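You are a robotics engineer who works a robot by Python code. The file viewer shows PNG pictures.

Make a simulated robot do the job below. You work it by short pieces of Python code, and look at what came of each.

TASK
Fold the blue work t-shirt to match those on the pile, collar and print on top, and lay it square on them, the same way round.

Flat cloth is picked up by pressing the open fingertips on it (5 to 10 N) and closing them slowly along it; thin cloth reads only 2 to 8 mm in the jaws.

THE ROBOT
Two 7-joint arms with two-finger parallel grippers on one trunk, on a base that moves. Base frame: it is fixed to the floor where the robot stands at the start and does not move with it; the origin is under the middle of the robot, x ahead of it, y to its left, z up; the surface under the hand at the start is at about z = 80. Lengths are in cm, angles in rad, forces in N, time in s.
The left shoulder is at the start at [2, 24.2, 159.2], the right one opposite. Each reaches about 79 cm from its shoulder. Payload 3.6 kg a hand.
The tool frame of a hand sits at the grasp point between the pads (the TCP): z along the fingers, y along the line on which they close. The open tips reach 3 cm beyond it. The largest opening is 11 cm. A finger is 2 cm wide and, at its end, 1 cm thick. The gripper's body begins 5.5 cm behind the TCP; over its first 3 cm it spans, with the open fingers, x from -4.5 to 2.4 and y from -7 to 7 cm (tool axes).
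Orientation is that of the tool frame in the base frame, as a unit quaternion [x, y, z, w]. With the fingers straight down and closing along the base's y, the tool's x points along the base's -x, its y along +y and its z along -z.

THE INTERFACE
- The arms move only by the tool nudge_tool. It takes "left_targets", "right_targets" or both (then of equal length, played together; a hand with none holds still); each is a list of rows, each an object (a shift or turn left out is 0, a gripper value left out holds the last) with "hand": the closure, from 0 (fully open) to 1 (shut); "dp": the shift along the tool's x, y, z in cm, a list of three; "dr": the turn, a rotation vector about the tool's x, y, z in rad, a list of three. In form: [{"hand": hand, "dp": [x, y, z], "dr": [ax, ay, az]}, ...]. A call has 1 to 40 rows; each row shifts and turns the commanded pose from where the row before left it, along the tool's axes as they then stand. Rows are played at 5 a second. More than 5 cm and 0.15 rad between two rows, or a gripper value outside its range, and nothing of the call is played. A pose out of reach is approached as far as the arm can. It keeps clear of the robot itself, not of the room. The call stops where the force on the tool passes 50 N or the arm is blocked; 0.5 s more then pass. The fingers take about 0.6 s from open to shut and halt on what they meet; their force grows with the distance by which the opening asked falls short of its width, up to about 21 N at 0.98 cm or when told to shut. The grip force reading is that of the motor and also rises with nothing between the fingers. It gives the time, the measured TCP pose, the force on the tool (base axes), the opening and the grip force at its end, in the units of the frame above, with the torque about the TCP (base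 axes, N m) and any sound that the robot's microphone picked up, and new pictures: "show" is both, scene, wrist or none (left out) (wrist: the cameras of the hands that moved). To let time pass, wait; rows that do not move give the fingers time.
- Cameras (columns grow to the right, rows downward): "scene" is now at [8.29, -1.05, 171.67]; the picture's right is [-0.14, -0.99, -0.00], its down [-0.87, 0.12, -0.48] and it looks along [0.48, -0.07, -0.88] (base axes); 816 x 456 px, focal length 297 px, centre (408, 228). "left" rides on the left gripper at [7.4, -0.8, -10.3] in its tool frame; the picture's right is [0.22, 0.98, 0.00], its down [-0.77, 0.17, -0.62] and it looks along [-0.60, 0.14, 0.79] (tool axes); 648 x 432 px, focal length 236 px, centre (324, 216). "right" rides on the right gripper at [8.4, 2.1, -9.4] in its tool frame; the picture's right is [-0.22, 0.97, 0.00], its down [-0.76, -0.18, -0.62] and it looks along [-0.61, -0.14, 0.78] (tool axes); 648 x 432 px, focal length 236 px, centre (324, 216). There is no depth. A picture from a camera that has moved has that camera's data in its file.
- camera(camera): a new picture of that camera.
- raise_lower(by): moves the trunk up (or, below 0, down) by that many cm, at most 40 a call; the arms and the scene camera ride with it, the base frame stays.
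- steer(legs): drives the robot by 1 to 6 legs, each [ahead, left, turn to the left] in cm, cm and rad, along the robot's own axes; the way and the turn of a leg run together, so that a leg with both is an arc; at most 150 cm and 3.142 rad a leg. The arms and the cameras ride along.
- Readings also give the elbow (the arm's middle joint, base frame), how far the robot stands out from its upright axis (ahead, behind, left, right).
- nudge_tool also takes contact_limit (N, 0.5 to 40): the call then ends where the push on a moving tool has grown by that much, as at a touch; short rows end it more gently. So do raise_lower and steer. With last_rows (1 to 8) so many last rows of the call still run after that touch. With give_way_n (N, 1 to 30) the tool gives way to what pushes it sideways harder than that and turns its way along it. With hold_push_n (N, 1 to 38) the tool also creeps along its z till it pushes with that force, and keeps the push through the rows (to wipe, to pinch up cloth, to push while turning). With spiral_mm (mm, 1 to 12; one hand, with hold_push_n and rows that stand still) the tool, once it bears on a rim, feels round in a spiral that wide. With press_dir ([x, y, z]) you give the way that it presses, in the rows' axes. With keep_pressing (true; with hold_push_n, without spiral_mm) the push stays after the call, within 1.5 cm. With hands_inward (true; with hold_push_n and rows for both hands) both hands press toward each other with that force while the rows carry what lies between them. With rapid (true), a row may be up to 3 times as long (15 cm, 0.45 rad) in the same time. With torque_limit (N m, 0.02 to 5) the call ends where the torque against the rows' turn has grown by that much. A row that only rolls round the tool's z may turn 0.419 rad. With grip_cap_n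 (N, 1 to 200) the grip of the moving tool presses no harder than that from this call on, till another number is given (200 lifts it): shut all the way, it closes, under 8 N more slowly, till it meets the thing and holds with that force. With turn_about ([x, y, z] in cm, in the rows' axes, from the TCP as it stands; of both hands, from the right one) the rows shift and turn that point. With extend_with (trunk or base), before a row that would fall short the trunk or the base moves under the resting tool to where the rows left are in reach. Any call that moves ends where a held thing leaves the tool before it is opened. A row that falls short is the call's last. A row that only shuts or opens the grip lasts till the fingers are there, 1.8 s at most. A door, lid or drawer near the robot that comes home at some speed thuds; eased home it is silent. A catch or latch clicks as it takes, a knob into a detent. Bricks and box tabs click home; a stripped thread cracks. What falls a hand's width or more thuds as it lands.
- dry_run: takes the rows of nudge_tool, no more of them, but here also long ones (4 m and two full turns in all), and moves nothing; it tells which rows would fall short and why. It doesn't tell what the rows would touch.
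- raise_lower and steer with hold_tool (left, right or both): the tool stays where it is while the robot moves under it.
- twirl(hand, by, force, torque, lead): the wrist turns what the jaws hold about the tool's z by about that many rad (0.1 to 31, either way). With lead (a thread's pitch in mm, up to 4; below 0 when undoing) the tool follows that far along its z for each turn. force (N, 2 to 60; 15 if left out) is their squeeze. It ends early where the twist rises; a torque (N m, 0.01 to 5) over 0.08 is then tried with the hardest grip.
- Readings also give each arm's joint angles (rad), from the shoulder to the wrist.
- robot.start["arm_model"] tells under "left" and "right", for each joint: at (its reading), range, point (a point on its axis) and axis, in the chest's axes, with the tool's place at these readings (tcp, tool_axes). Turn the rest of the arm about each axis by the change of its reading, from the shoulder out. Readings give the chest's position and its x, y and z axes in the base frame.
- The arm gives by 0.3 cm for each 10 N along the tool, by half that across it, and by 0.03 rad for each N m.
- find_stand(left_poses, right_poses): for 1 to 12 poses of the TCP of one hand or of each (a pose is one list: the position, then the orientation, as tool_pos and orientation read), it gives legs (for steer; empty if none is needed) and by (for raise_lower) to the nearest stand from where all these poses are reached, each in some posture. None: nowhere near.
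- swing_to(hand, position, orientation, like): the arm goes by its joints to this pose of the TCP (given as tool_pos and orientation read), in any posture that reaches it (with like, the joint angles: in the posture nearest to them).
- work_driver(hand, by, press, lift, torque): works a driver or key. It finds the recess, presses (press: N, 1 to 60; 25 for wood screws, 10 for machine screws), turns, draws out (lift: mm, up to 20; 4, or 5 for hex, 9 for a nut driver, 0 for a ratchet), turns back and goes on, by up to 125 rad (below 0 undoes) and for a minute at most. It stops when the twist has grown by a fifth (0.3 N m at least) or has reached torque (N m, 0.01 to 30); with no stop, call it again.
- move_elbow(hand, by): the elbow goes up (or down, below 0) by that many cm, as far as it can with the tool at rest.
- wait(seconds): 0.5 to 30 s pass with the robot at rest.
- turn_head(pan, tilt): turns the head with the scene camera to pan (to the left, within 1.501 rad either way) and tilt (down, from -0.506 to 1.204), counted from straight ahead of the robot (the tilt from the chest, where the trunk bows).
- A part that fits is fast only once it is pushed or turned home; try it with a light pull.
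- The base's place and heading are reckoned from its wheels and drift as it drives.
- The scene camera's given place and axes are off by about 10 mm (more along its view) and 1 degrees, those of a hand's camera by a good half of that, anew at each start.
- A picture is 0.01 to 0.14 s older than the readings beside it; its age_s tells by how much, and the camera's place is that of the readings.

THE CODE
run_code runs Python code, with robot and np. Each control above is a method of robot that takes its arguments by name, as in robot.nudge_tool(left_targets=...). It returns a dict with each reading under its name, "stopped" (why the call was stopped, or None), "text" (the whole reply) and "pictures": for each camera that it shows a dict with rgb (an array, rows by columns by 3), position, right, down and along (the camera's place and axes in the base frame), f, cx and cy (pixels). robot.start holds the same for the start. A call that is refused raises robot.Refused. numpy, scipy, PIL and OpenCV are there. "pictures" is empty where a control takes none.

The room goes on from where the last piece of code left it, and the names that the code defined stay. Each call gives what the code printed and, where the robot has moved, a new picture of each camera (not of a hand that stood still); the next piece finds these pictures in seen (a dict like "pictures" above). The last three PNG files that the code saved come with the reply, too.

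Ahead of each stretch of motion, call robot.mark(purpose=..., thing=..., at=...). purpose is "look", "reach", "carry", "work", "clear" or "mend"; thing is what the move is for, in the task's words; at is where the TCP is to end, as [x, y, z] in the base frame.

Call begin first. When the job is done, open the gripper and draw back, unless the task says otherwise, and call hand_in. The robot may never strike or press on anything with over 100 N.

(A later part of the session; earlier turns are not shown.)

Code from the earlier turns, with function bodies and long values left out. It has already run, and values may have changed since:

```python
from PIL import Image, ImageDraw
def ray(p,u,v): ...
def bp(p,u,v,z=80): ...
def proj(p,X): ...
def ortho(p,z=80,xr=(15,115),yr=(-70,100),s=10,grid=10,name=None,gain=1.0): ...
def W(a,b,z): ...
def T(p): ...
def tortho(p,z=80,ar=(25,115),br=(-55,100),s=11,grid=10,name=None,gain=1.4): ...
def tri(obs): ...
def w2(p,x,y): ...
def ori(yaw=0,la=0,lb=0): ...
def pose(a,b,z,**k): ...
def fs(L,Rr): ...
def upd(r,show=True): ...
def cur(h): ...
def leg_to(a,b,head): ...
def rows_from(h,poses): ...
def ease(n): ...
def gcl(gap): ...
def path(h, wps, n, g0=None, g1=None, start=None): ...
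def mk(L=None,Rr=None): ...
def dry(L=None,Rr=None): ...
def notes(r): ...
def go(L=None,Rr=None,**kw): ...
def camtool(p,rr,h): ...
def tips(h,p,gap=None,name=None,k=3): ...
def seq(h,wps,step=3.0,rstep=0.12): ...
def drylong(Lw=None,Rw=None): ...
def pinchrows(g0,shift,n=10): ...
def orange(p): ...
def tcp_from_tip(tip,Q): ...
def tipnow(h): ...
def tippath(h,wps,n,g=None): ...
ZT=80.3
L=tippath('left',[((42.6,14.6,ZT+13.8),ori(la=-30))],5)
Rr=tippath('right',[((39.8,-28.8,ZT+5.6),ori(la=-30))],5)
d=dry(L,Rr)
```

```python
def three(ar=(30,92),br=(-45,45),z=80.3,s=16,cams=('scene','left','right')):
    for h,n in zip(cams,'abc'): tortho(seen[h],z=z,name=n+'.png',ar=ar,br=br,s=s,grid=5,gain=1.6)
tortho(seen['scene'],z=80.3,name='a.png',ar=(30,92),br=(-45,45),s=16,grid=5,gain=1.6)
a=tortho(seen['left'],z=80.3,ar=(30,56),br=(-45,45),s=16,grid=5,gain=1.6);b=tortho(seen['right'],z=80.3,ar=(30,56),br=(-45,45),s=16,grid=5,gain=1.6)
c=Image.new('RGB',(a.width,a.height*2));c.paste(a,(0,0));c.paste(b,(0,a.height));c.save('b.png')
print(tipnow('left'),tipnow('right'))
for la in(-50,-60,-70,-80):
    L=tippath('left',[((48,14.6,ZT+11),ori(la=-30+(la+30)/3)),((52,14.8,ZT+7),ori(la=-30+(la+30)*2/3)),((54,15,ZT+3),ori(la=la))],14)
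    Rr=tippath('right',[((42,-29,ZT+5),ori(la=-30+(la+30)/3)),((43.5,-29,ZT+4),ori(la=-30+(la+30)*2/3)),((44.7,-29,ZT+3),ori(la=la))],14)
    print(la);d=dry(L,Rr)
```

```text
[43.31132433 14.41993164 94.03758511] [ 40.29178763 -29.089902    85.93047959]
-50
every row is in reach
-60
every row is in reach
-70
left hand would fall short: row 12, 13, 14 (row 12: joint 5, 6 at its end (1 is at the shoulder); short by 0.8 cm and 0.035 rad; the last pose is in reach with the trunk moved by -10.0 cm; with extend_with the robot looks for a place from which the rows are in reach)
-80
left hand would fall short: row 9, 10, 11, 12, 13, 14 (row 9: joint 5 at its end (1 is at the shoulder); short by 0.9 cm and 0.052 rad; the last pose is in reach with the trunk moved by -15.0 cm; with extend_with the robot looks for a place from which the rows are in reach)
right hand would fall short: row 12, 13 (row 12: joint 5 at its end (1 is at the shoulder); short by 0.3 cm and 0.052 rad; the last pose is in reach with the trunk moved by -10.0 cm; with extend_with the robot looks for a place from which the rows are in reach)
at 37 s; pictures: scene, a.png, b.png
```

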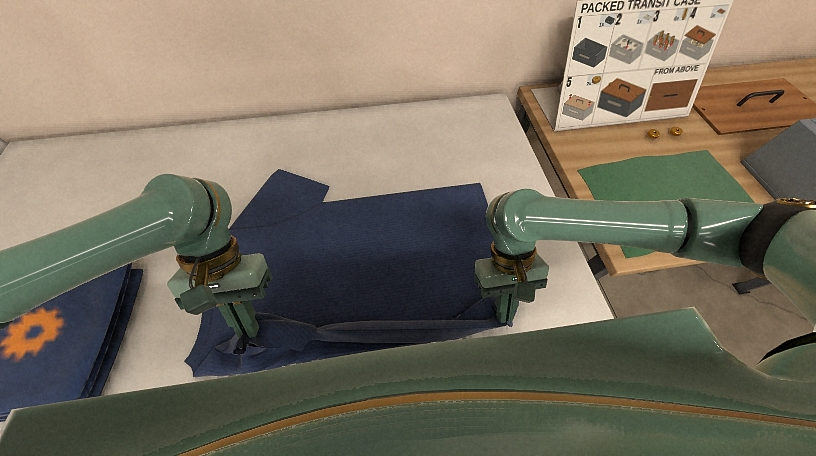

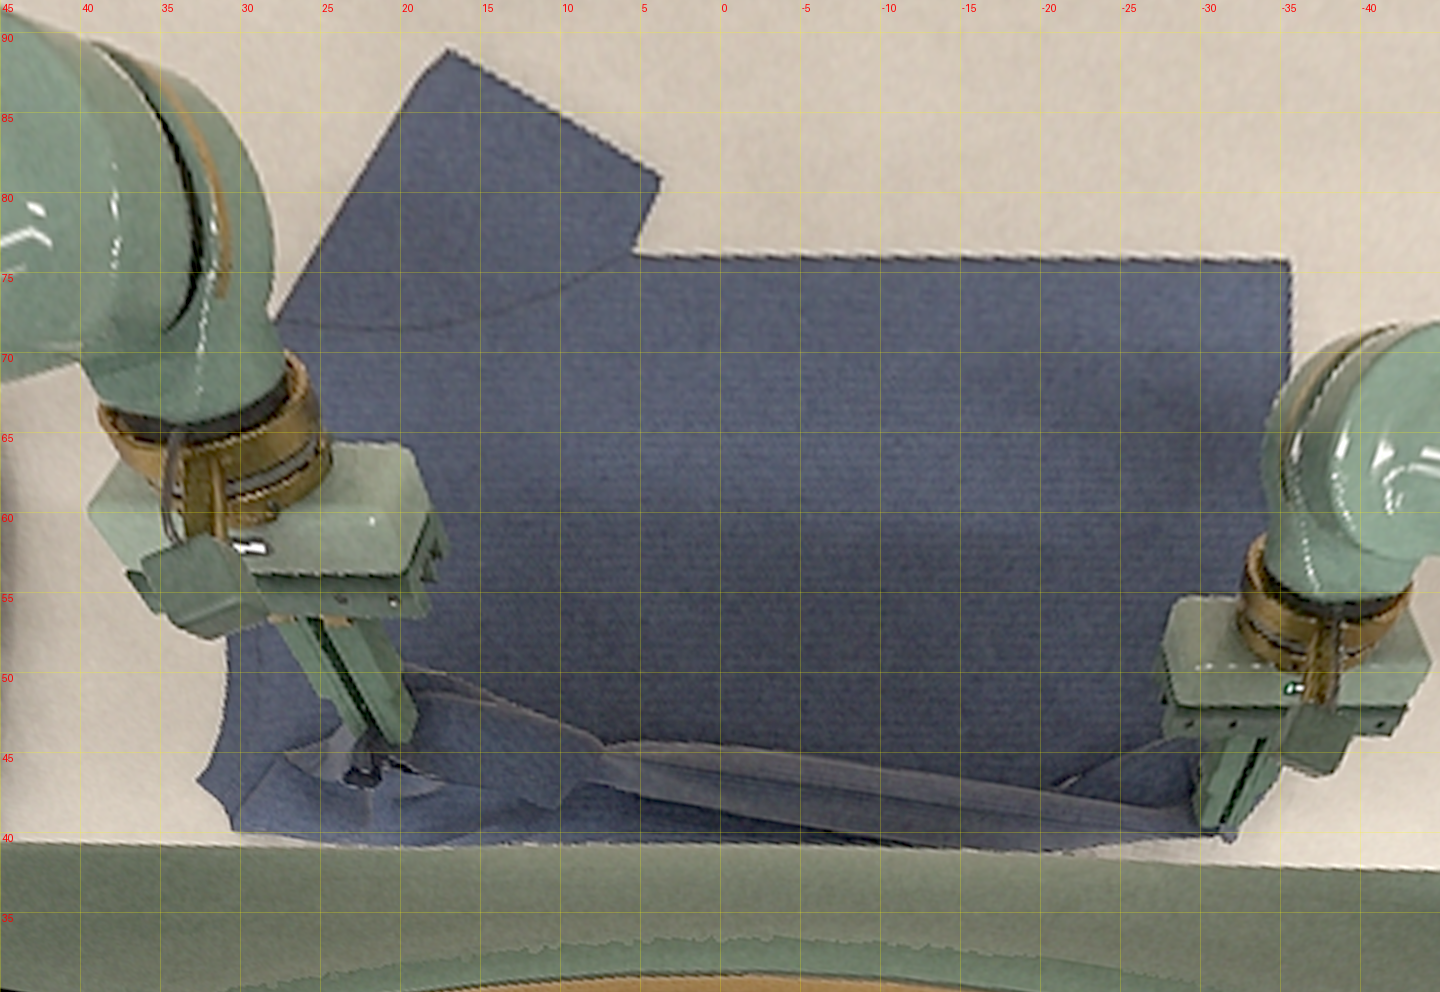

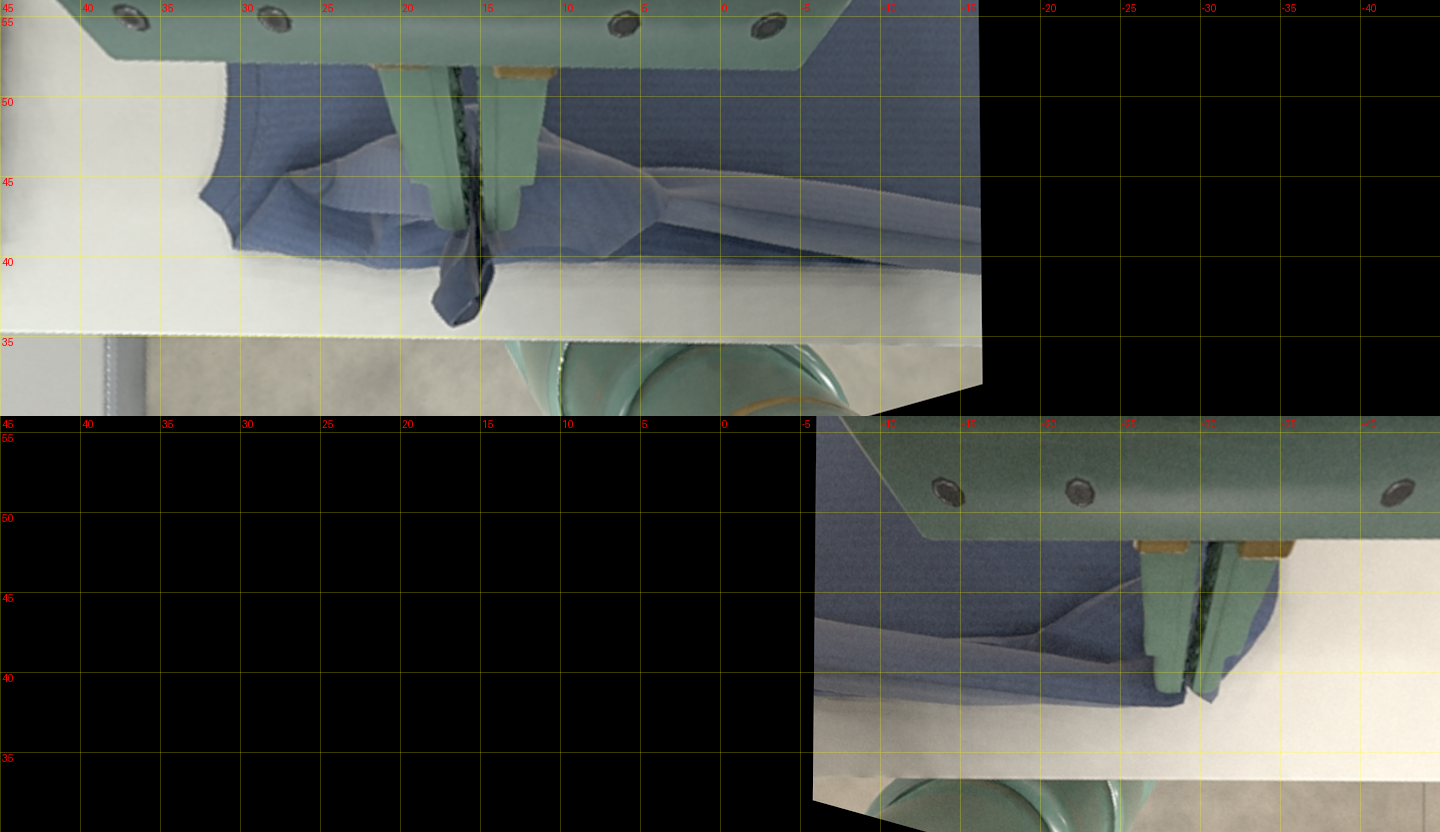

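```python
L=tippath('left',[((38,15.5,ZT+13),ori(la=-33)),((33.5,16.3,ZT+10.5),ori(la=-38))],8)
Rr=tippath('right',[((37,-28.8,ZT+5.2),ori(la=-33)),((34,-28.5,ZT+4),ori(la=-38))],8)
d=dry(L,Rr)
if 'every row' in d['text']:
    r=go(L,Rr)
```

```text
every row is in reach
stopped None t 38.8 base [17.22, -13.03, -0.285] T [20.  -8.1] chest [19.52, -13.56, 130.62] out [33.0, 32.0, 56.0, 52.0]
  left abz [35.37 16.29 93.18] zaxis [-0.62 -0.   -0.79] F [ 0.8 -1.8  0.8] gap 0.46 grip 20.2 elbow [ 35.  42. 115.] q [ 0.56  1.05 -1.24  2.24  2.08 -2.04  1.85]
  right abz [ 35.93 -28.47  86.69] zaxis [-0.62  0.   -0.79] F [ 0.1  0.3 -0.2] gap 0.38 grip 20.7 elbow [ 37. -53. 112.] q [ 0.7   0.83 -1.51  1.99  1.93 -1.86  1.74]
  >> left joints allow a turn about the tool's z of: [5.236, -1.222]
  >> right joints allow a turn about the tool's z of: [1.396, -5.061]
at 39 s; pictures: scene, right, left
```

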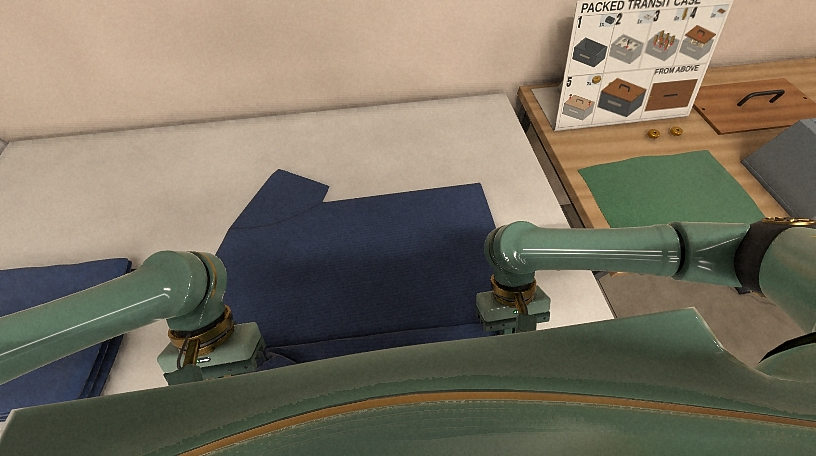

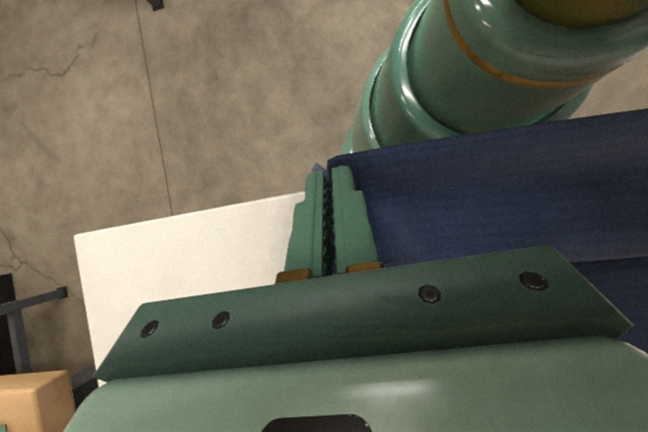

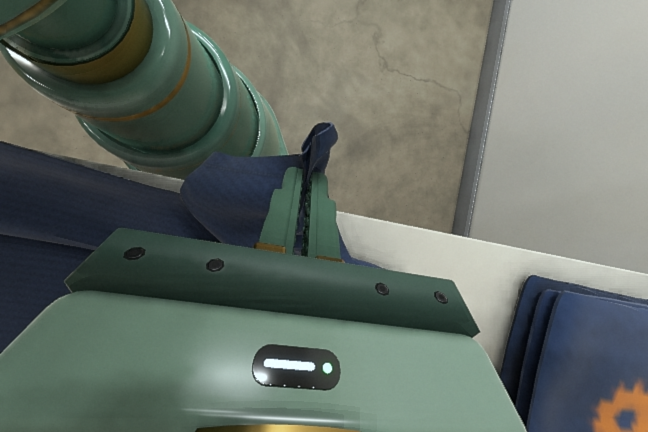

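```python
def br(im,g=0.6): return im.point(lambda v:int(255*(v/255)**g))
br(Image.fromarray(seen['scene']['rgb']).crop((200,270,560,400)).resize((1800,650),Image.LANCZOS)).save('a.png')
br(Image.fromarray(seen['left']['rgb']).crop((0,100,450,330)).resize((1800,920),Image.LANCZOS)).save('b.png')
br(Image.fromarray(seen['right']['rgb']).crop((280,90,648,360)).resize((1472,1080),Image.LANCZOS)).save('c.png')
```

```text
at 39 s; pictures: a.png, b.png, c.png
```

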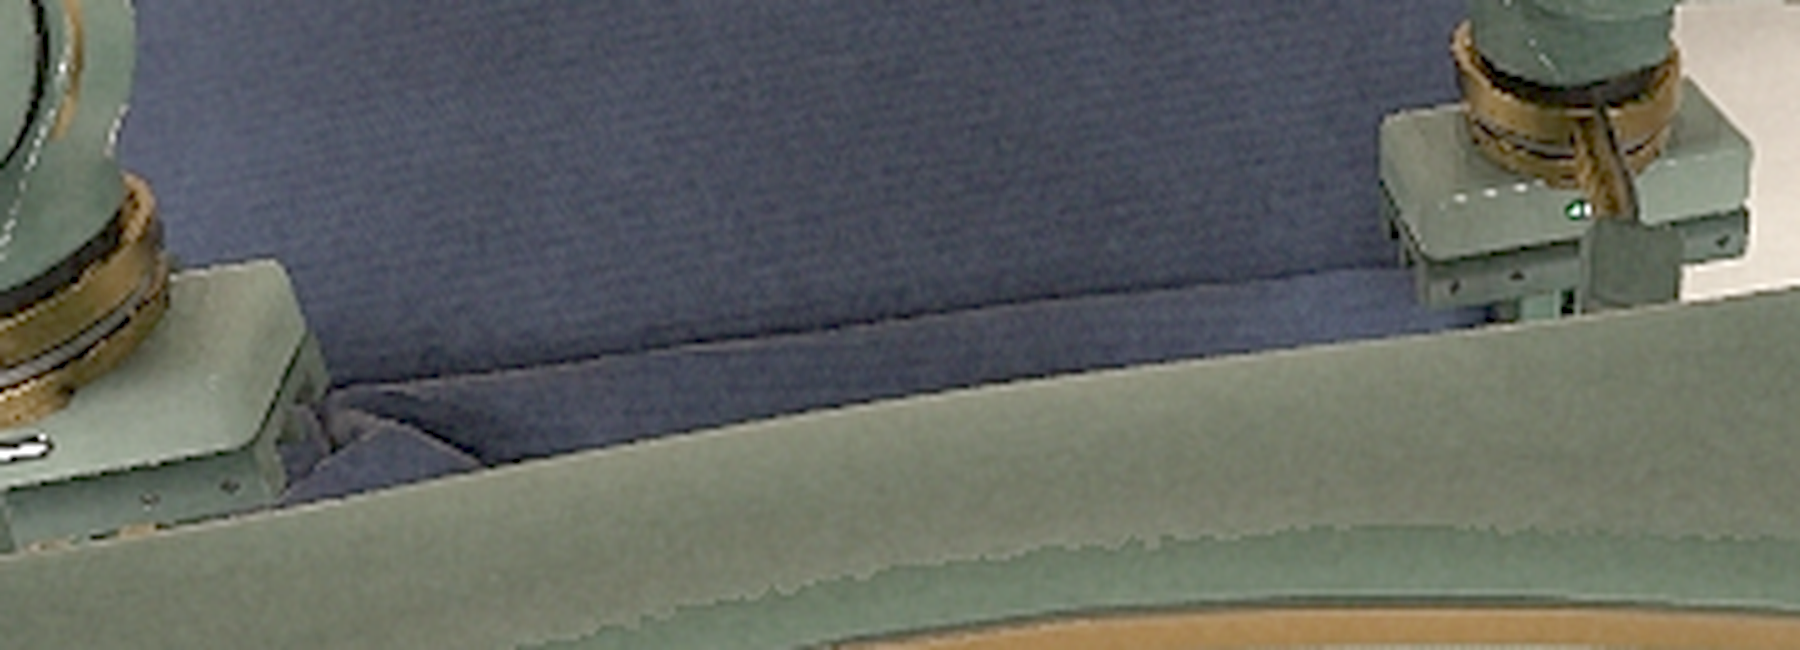

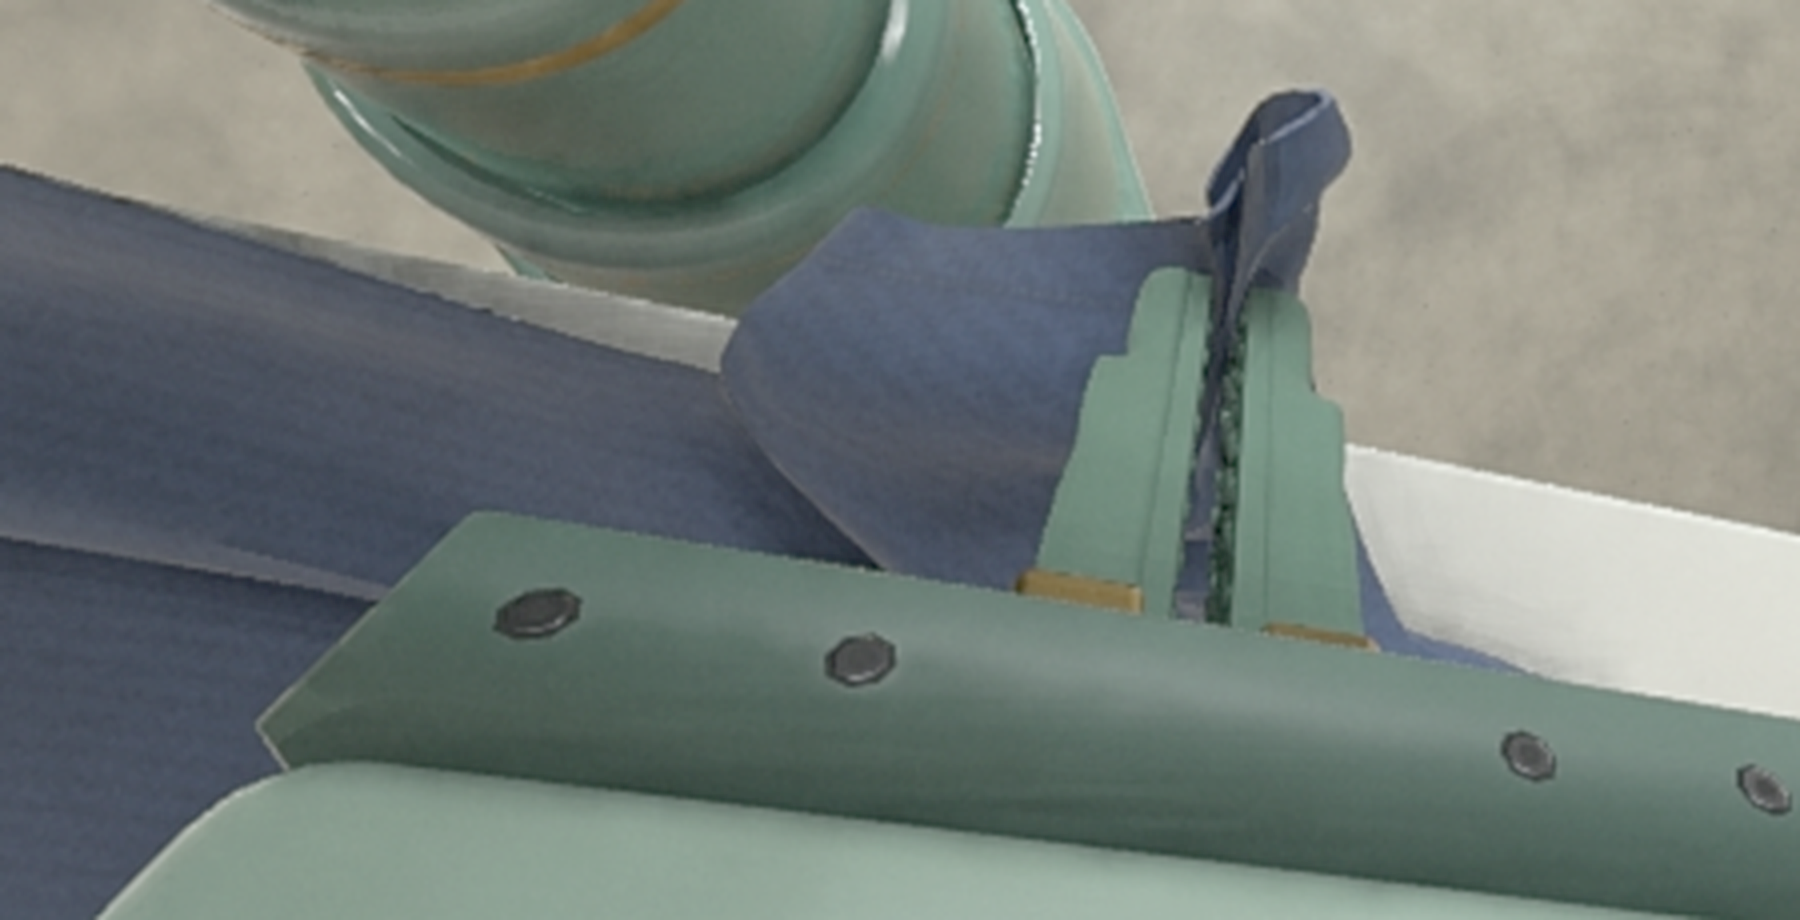

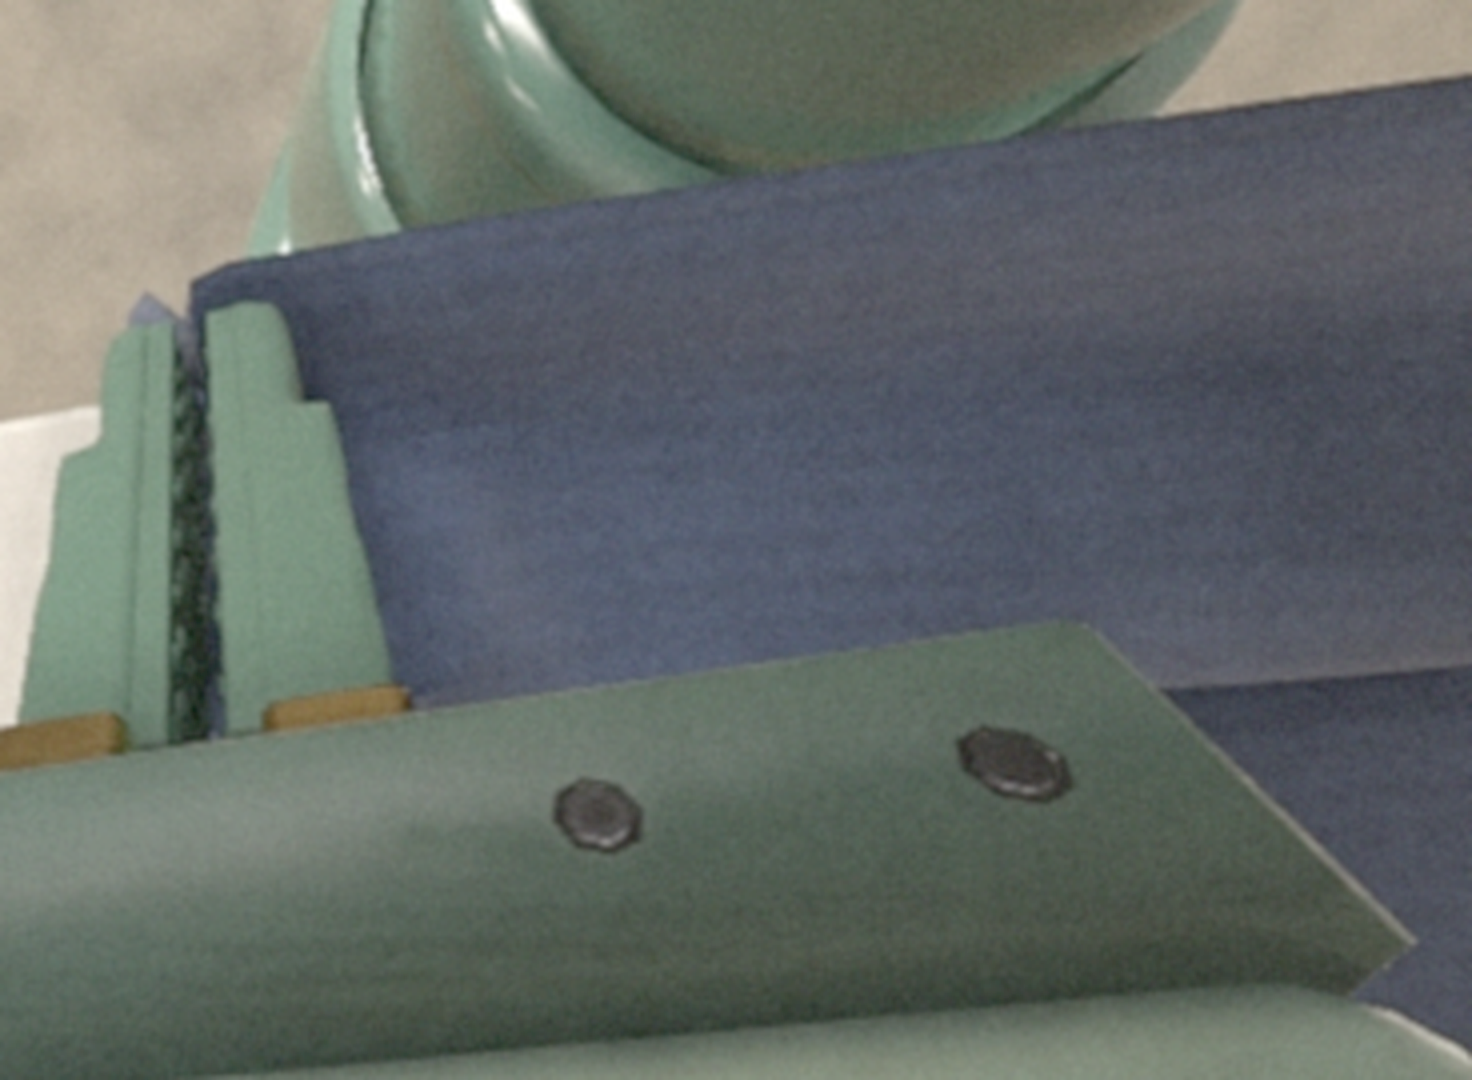

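```python
L=tippath('left',[((22.5,15.3,ZT+7),ori(la=-35))],8)
Rr=tippath('right',[((30,-28.6,ZT+4),ori(la=-35))],8)
d=dry(L,Rr)
if 'every row' in d['text']:
    robot.mark(purpose='mend',thing='blue work t-shirt: pull the zigzag out of the near side',at=list(L[-1][0]))
    r=go(L,Rr)
```

```text
every row is in reach
stopped None t 40.9 base [17.22, -13.03, -0.285] T [20.  -8.1] chest [19.5, -13.57, 130.62] out [28.0, 32.0, 57.0, 53.0]
  left abz [24.19 15.32 89.74] zaxis [-0.58  0.   -0.82] F [ 0.8 -1.2  0.6] gap 0.46 grip 20.2 elbow [ 29.  42. 114.] q [ 0.25  1.08 -1.34  2.4   1.57 -1.82  1.88]
  right abz [ 31.66 -28.63  86.73] zaxis [-0.58  0.   -0.82] F [ 0.3  0.1 -0.1] gap 0.38 grip 21.1 elbow [ 35. -55. 112.] q [ 0.62  0.89 -1.54  2.14  1.76 -1.79  1.8 ]
  >> left joints allow a turn about the tool's z of: [4.887, -1.047]
  >> right joints allow a turn about the tool's z of: [1.222, -4.887]
at 41 s; pictures: scene, right, left
```

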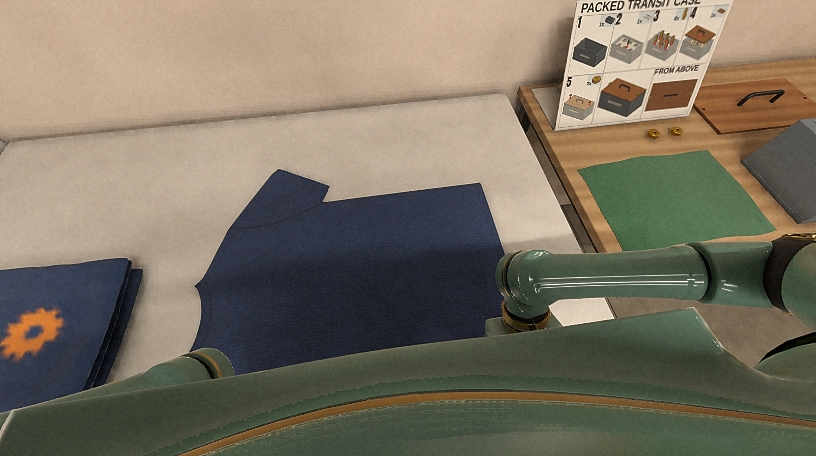

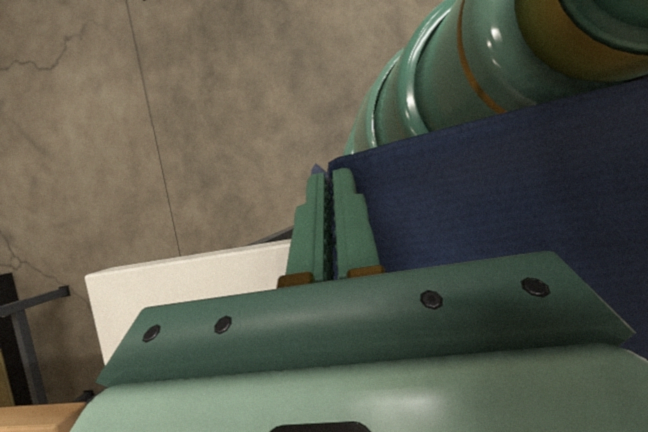

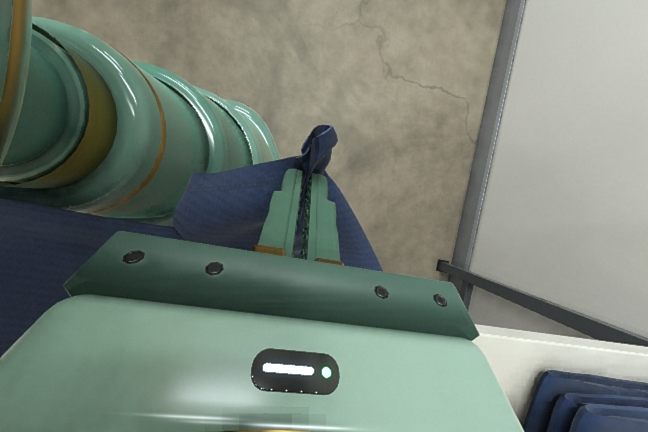

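```python
L=tippath('left',[((29,15.5,ZT+9.5),ori(la=-42)),((36.5,15.8,ZT+10),ori(la=-48)),((44,16,ZT+8),ori(la=-52)),((50,16,ZT+4.5),ori(la=-55))],18)
Rr=tippath('right',[((33,-28.6,ZT+4.2),ori(la=-45)),((36.2,-28.6,ZT+4.2),ori(la=-52)),((39.4,-28.6,ZT+3.8),ori(la=-56)),((42.2,-28.6,ZT+3.2),ori(la=-58))],18)
d=dry(L,Rr)
if 'every row' in d['text']:
    robot.mark(purpose='work',thing='blue work t-shirt: fold the near side in',at=list(L[-1][0]))
    r=go(L,Rr)
    tortho(seen['scene'],z=80.3,name='a.png',ar=(30,92),br=(-45,45),s=16,grid=5,gain=1.6)
    a=tortho(seen['left'],z=80.3,ar=(30,56),br=(-45,45),s=16,grid=5,gain=1.6);b=tortho(seen['right'],z=80.3,ar=(30,56),br=(-45,45),s=16,grid=5,gain=1.6)
    c=Image.new('RGB',(a.width,a.height*2));c.paste(a,(0,0));c.paste(b,(0,a.height));c.save('b.png')
```

```text
every row is in reach
stopped None t 45.4 base [17.22, -13.03, -0.285] T [20.  -8.1] chest [19.49, -13.59, 130.71] out [52.0, 32.0, 44.0, 44.0]
  left abz [52.49 16.08 86.66] zaxis [-0.82 -0.   -0.58] F [ 0.9 -1.8  1.1] gap 0.46 grip 20.5 elbow [ 46.  29. 112.] q [ 0.88  0.53 -1.37  1.09  2.56 -2.46  1.56]
  right abz [ 44.78 -28.6   85.12] zaxis [-0.85  0.   -0.53] F [0.3 0.3 0. ] gap 0.38 grip 20.9 elbow [ 44. -46. 111.] q [ 0.87  0.54 -1.57  1.31  2.5  -2.19  1.53]
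  >> left joints allow a turn about the tool's z of: [4.887, -1.92]
  >> right joints allow a turn about the tool's z of: [1.92, -5.061]
at 46 s; pictures: scene, right, left, a.png, b.png
```

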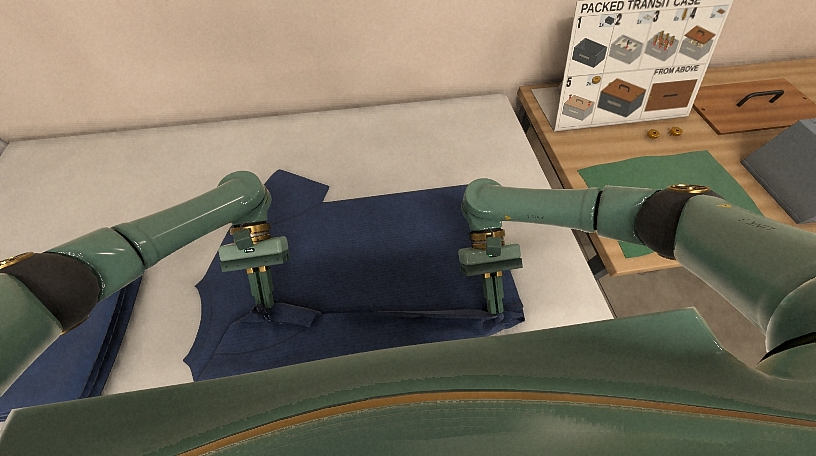

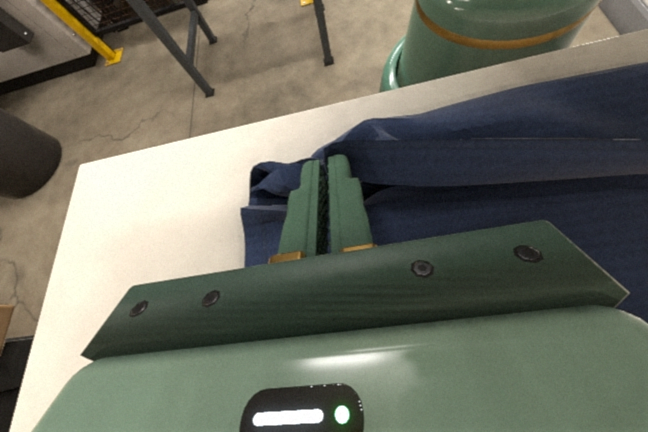

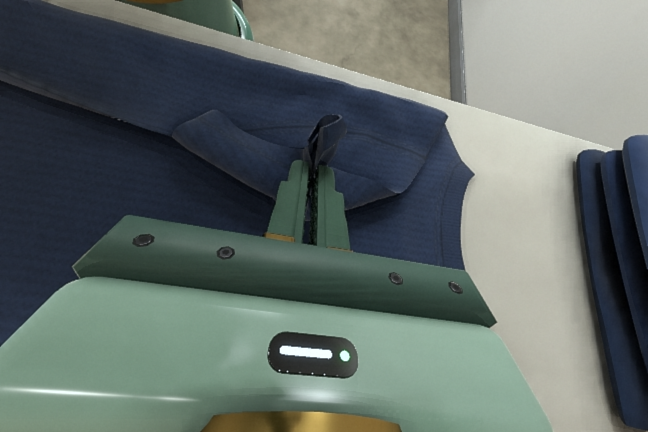

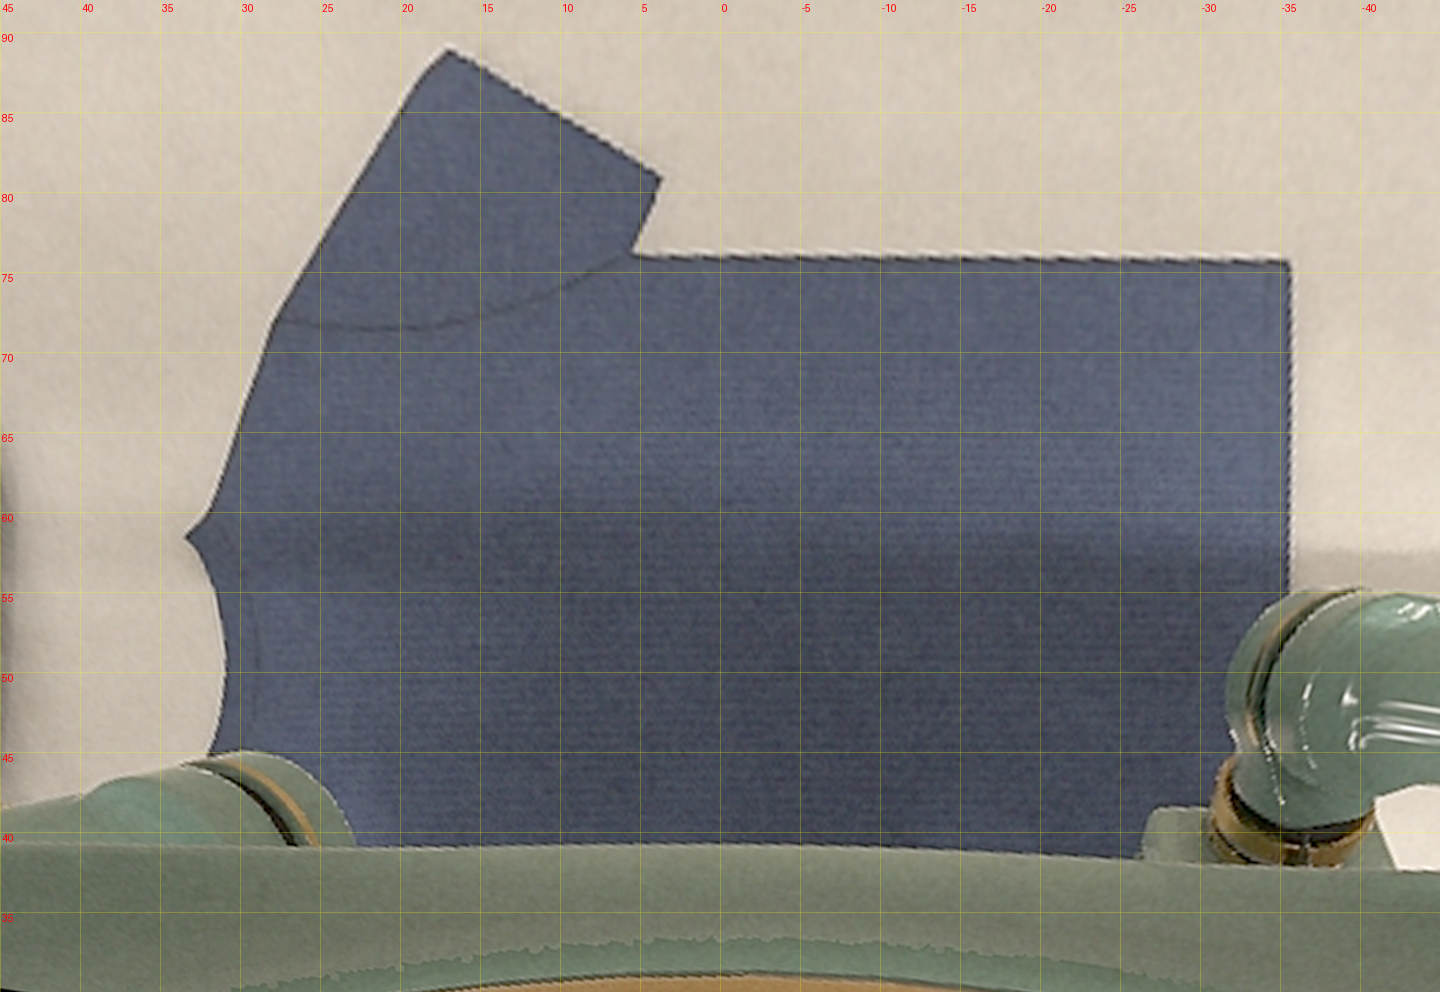

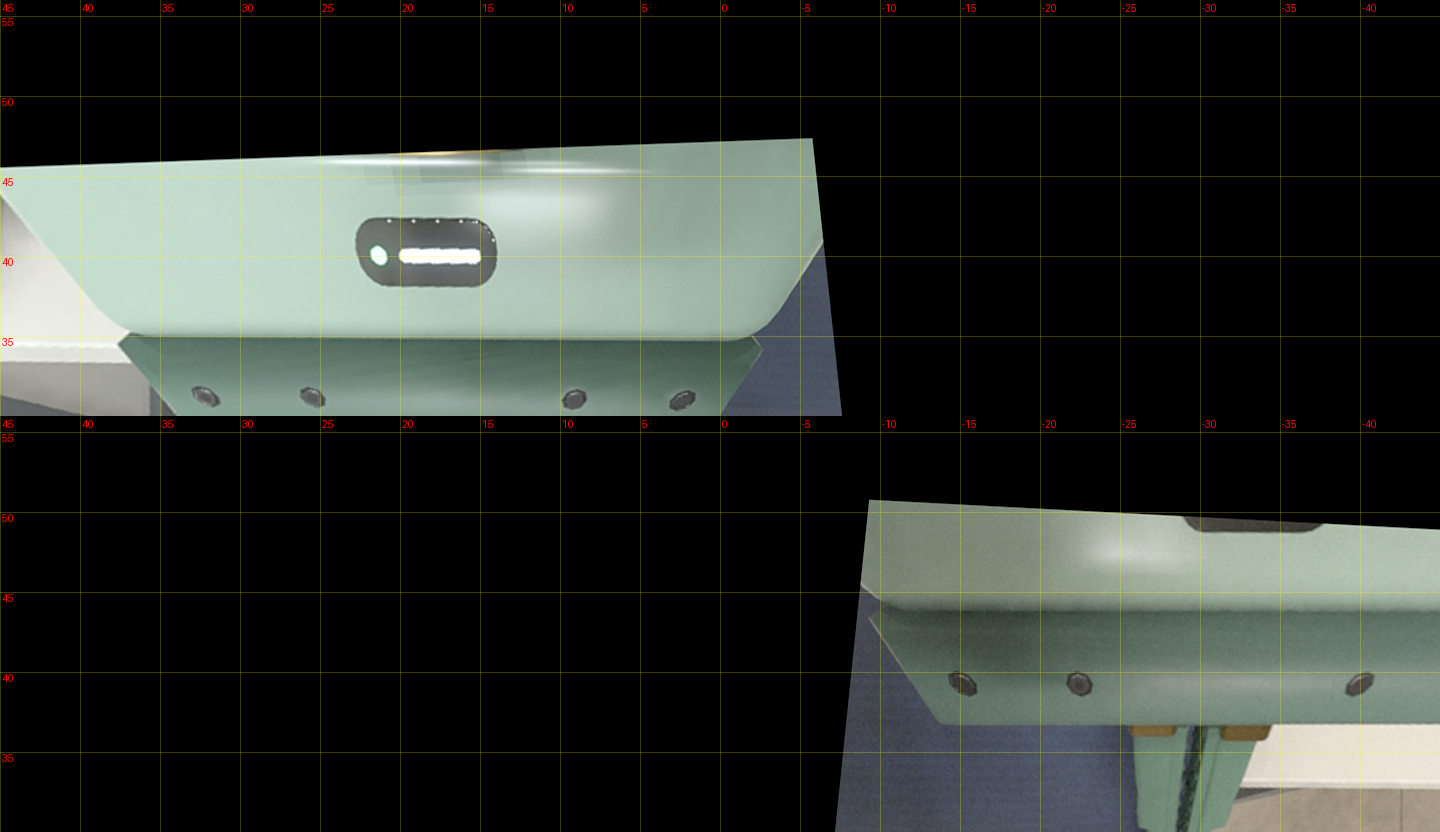

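```python
def look3(ar=(30,56),br_=(-45,45),ar0=(30,92),pics=None):
    pics=pics or seen
    tortho(pics['scene'],z=80.5,name='a.png',ar=ar0,br=br_,s=16,grid=5,gain=1.7)
    a=tortho(pics['left'],z=80.5,ar=ar,br=br_,s=16,grid=5,gain=1.7);b=tortho(pics['right'],z=80.5,ar=ar,br=br_,s=16,grid=5,gain=1.7)
    c=Image.new('RGB',(a.width,a.height*2));c.paste(a,(0,0));c.paste(b,(0,a.height));c.save('b.png')
look3()
br(Image.fromarray(seen['right']['rgb']).crop((200,50,648,290)).resize((1792,960),Image.LANCZOS)).save('c.png')
```

```text
at 46 s; pictures: a.png, b.png, c.png
```

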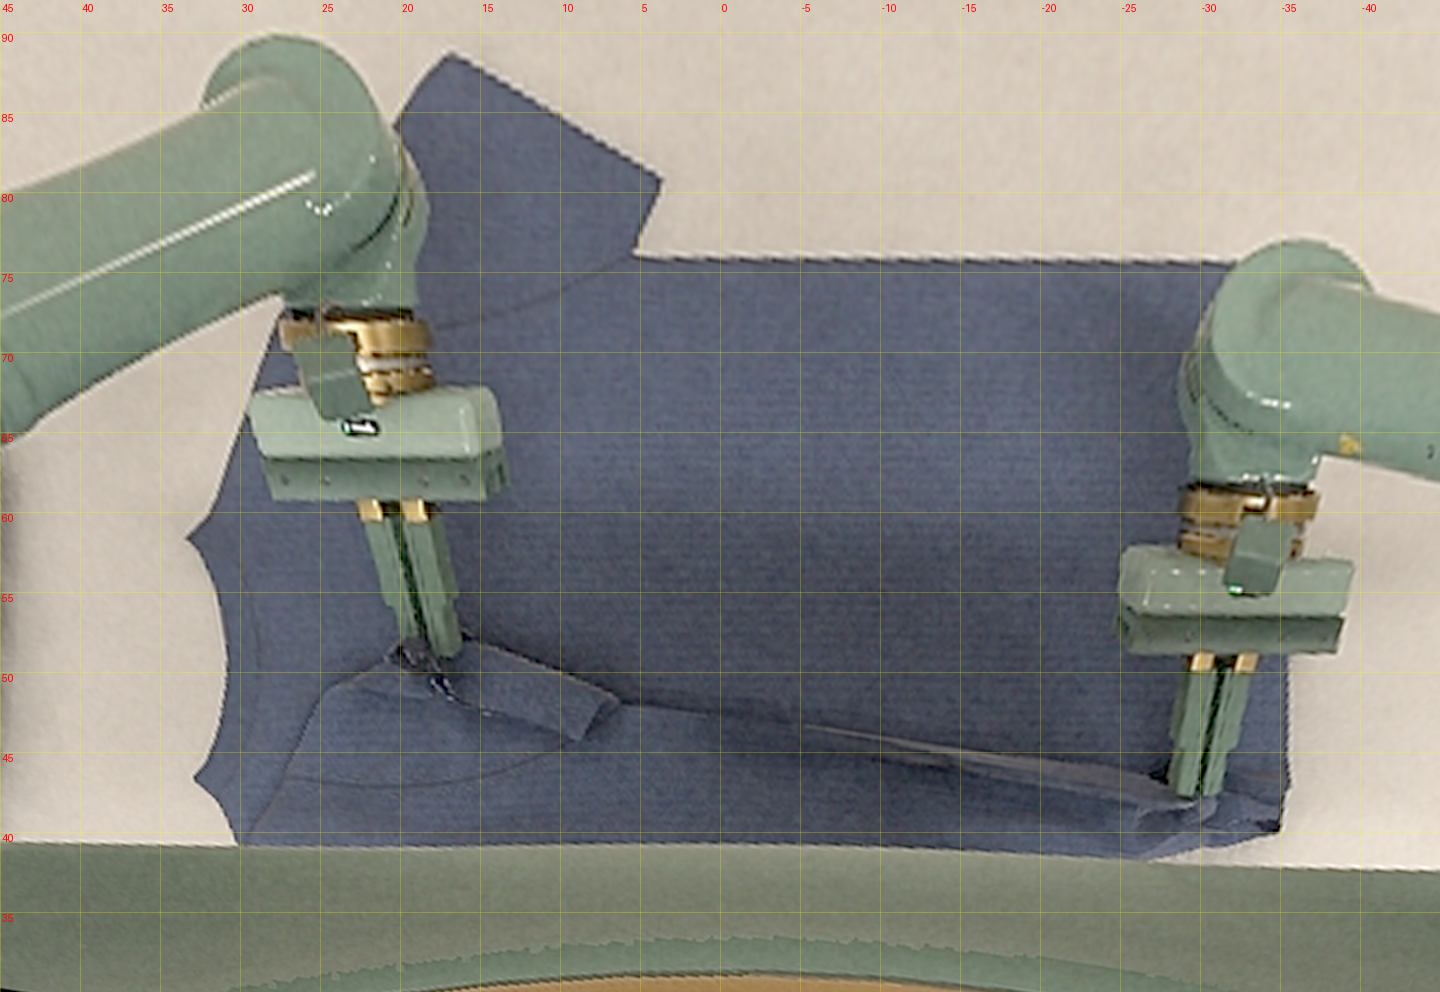

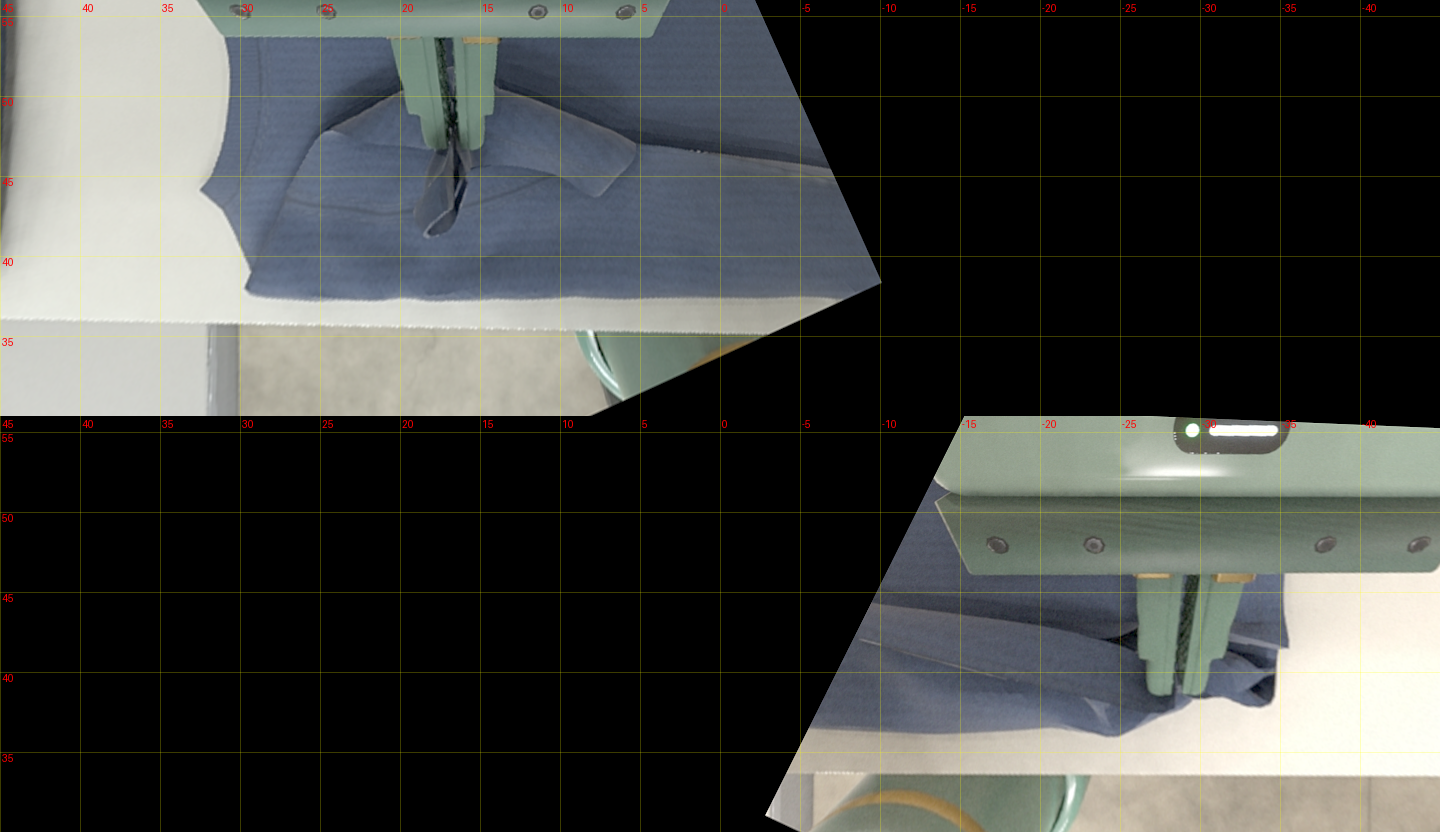

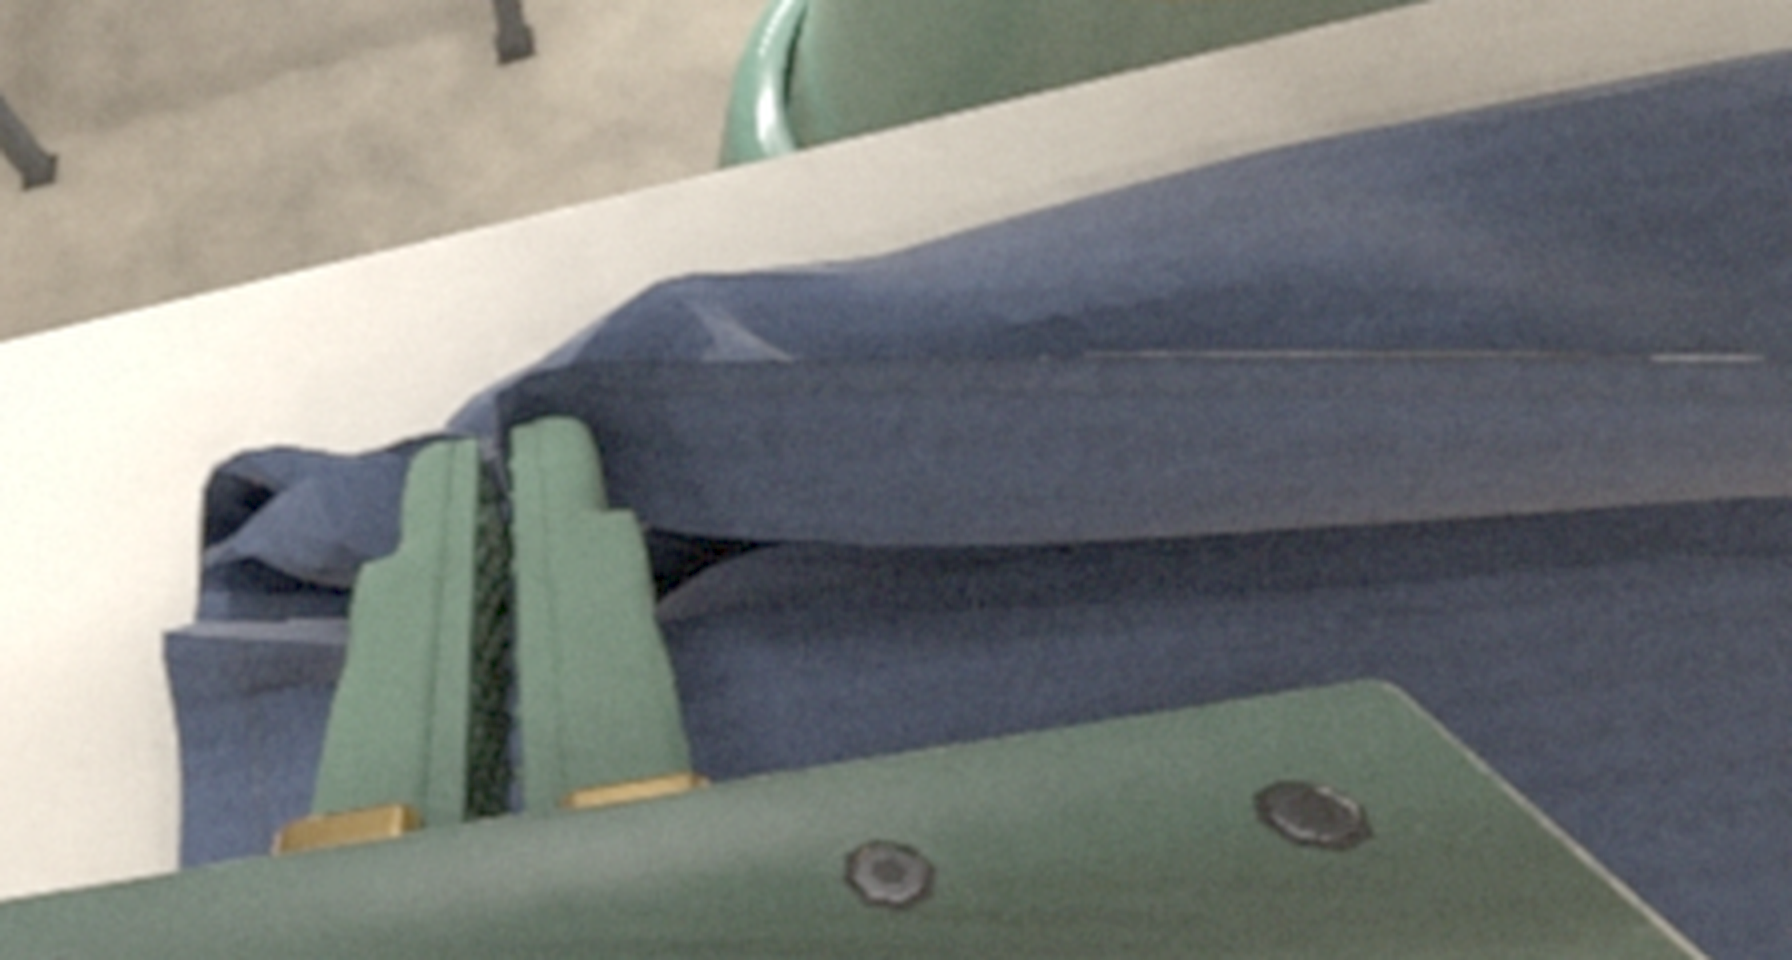

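```python
L=tippath('left',[((53,16,ZT+2.8),ori(la=-60))],5)
Rr=tippath('right',[((46,-29,ZT+2.8),ori(la=-62))],5)
d=dry(L,Rr)
if 'every row' in d['text']:
    r=go(L,Rr,show='both'); look3(pics=r['pictures'])
    br(Image.fromarray(r['pictures']['right']['rgb']).crop((200,50,648,290)).resize((1792,960),Image.LANCZOS)).save('c.png')
```

```text
every row is in reach
stopped None t 47.9 base [17.22, -13.03, -0.285] T [20.  -8.1] chest [19.49, -13.55, 130.71] out [56.0, 32.0, 34.0, 40.0]
  left abz [55.61 16.02 84.55] zaxis [-0.87  0.   -0.5 ] F [ 0.6 -2.1  1.5] gap 0.46 grip 21.1 elbow [ 49.  20. 111.] q [ 0.94  0.22 -1.4   0.45  2.61 -2.64  1.35]
  right abz [ 48.6  -28.94  84.53] zaxis [-0.88 -0.01 -0.47] F [-0.1  0.5  0.5] gap 0.38 grip 21.1 elbow [ 46. -42. 111.] q [ 0.92  0.39 -1.62  0.97  2.67 -2.35  1.47]
  >> left joints allow a turn about the tool's z of: [4.538, -1.745]
  >> right joints allow a turn about the tool's z of: [1.745, -4.887]
at 48 s; pictures: scene, right, left, a.png, b.png, c.png
```

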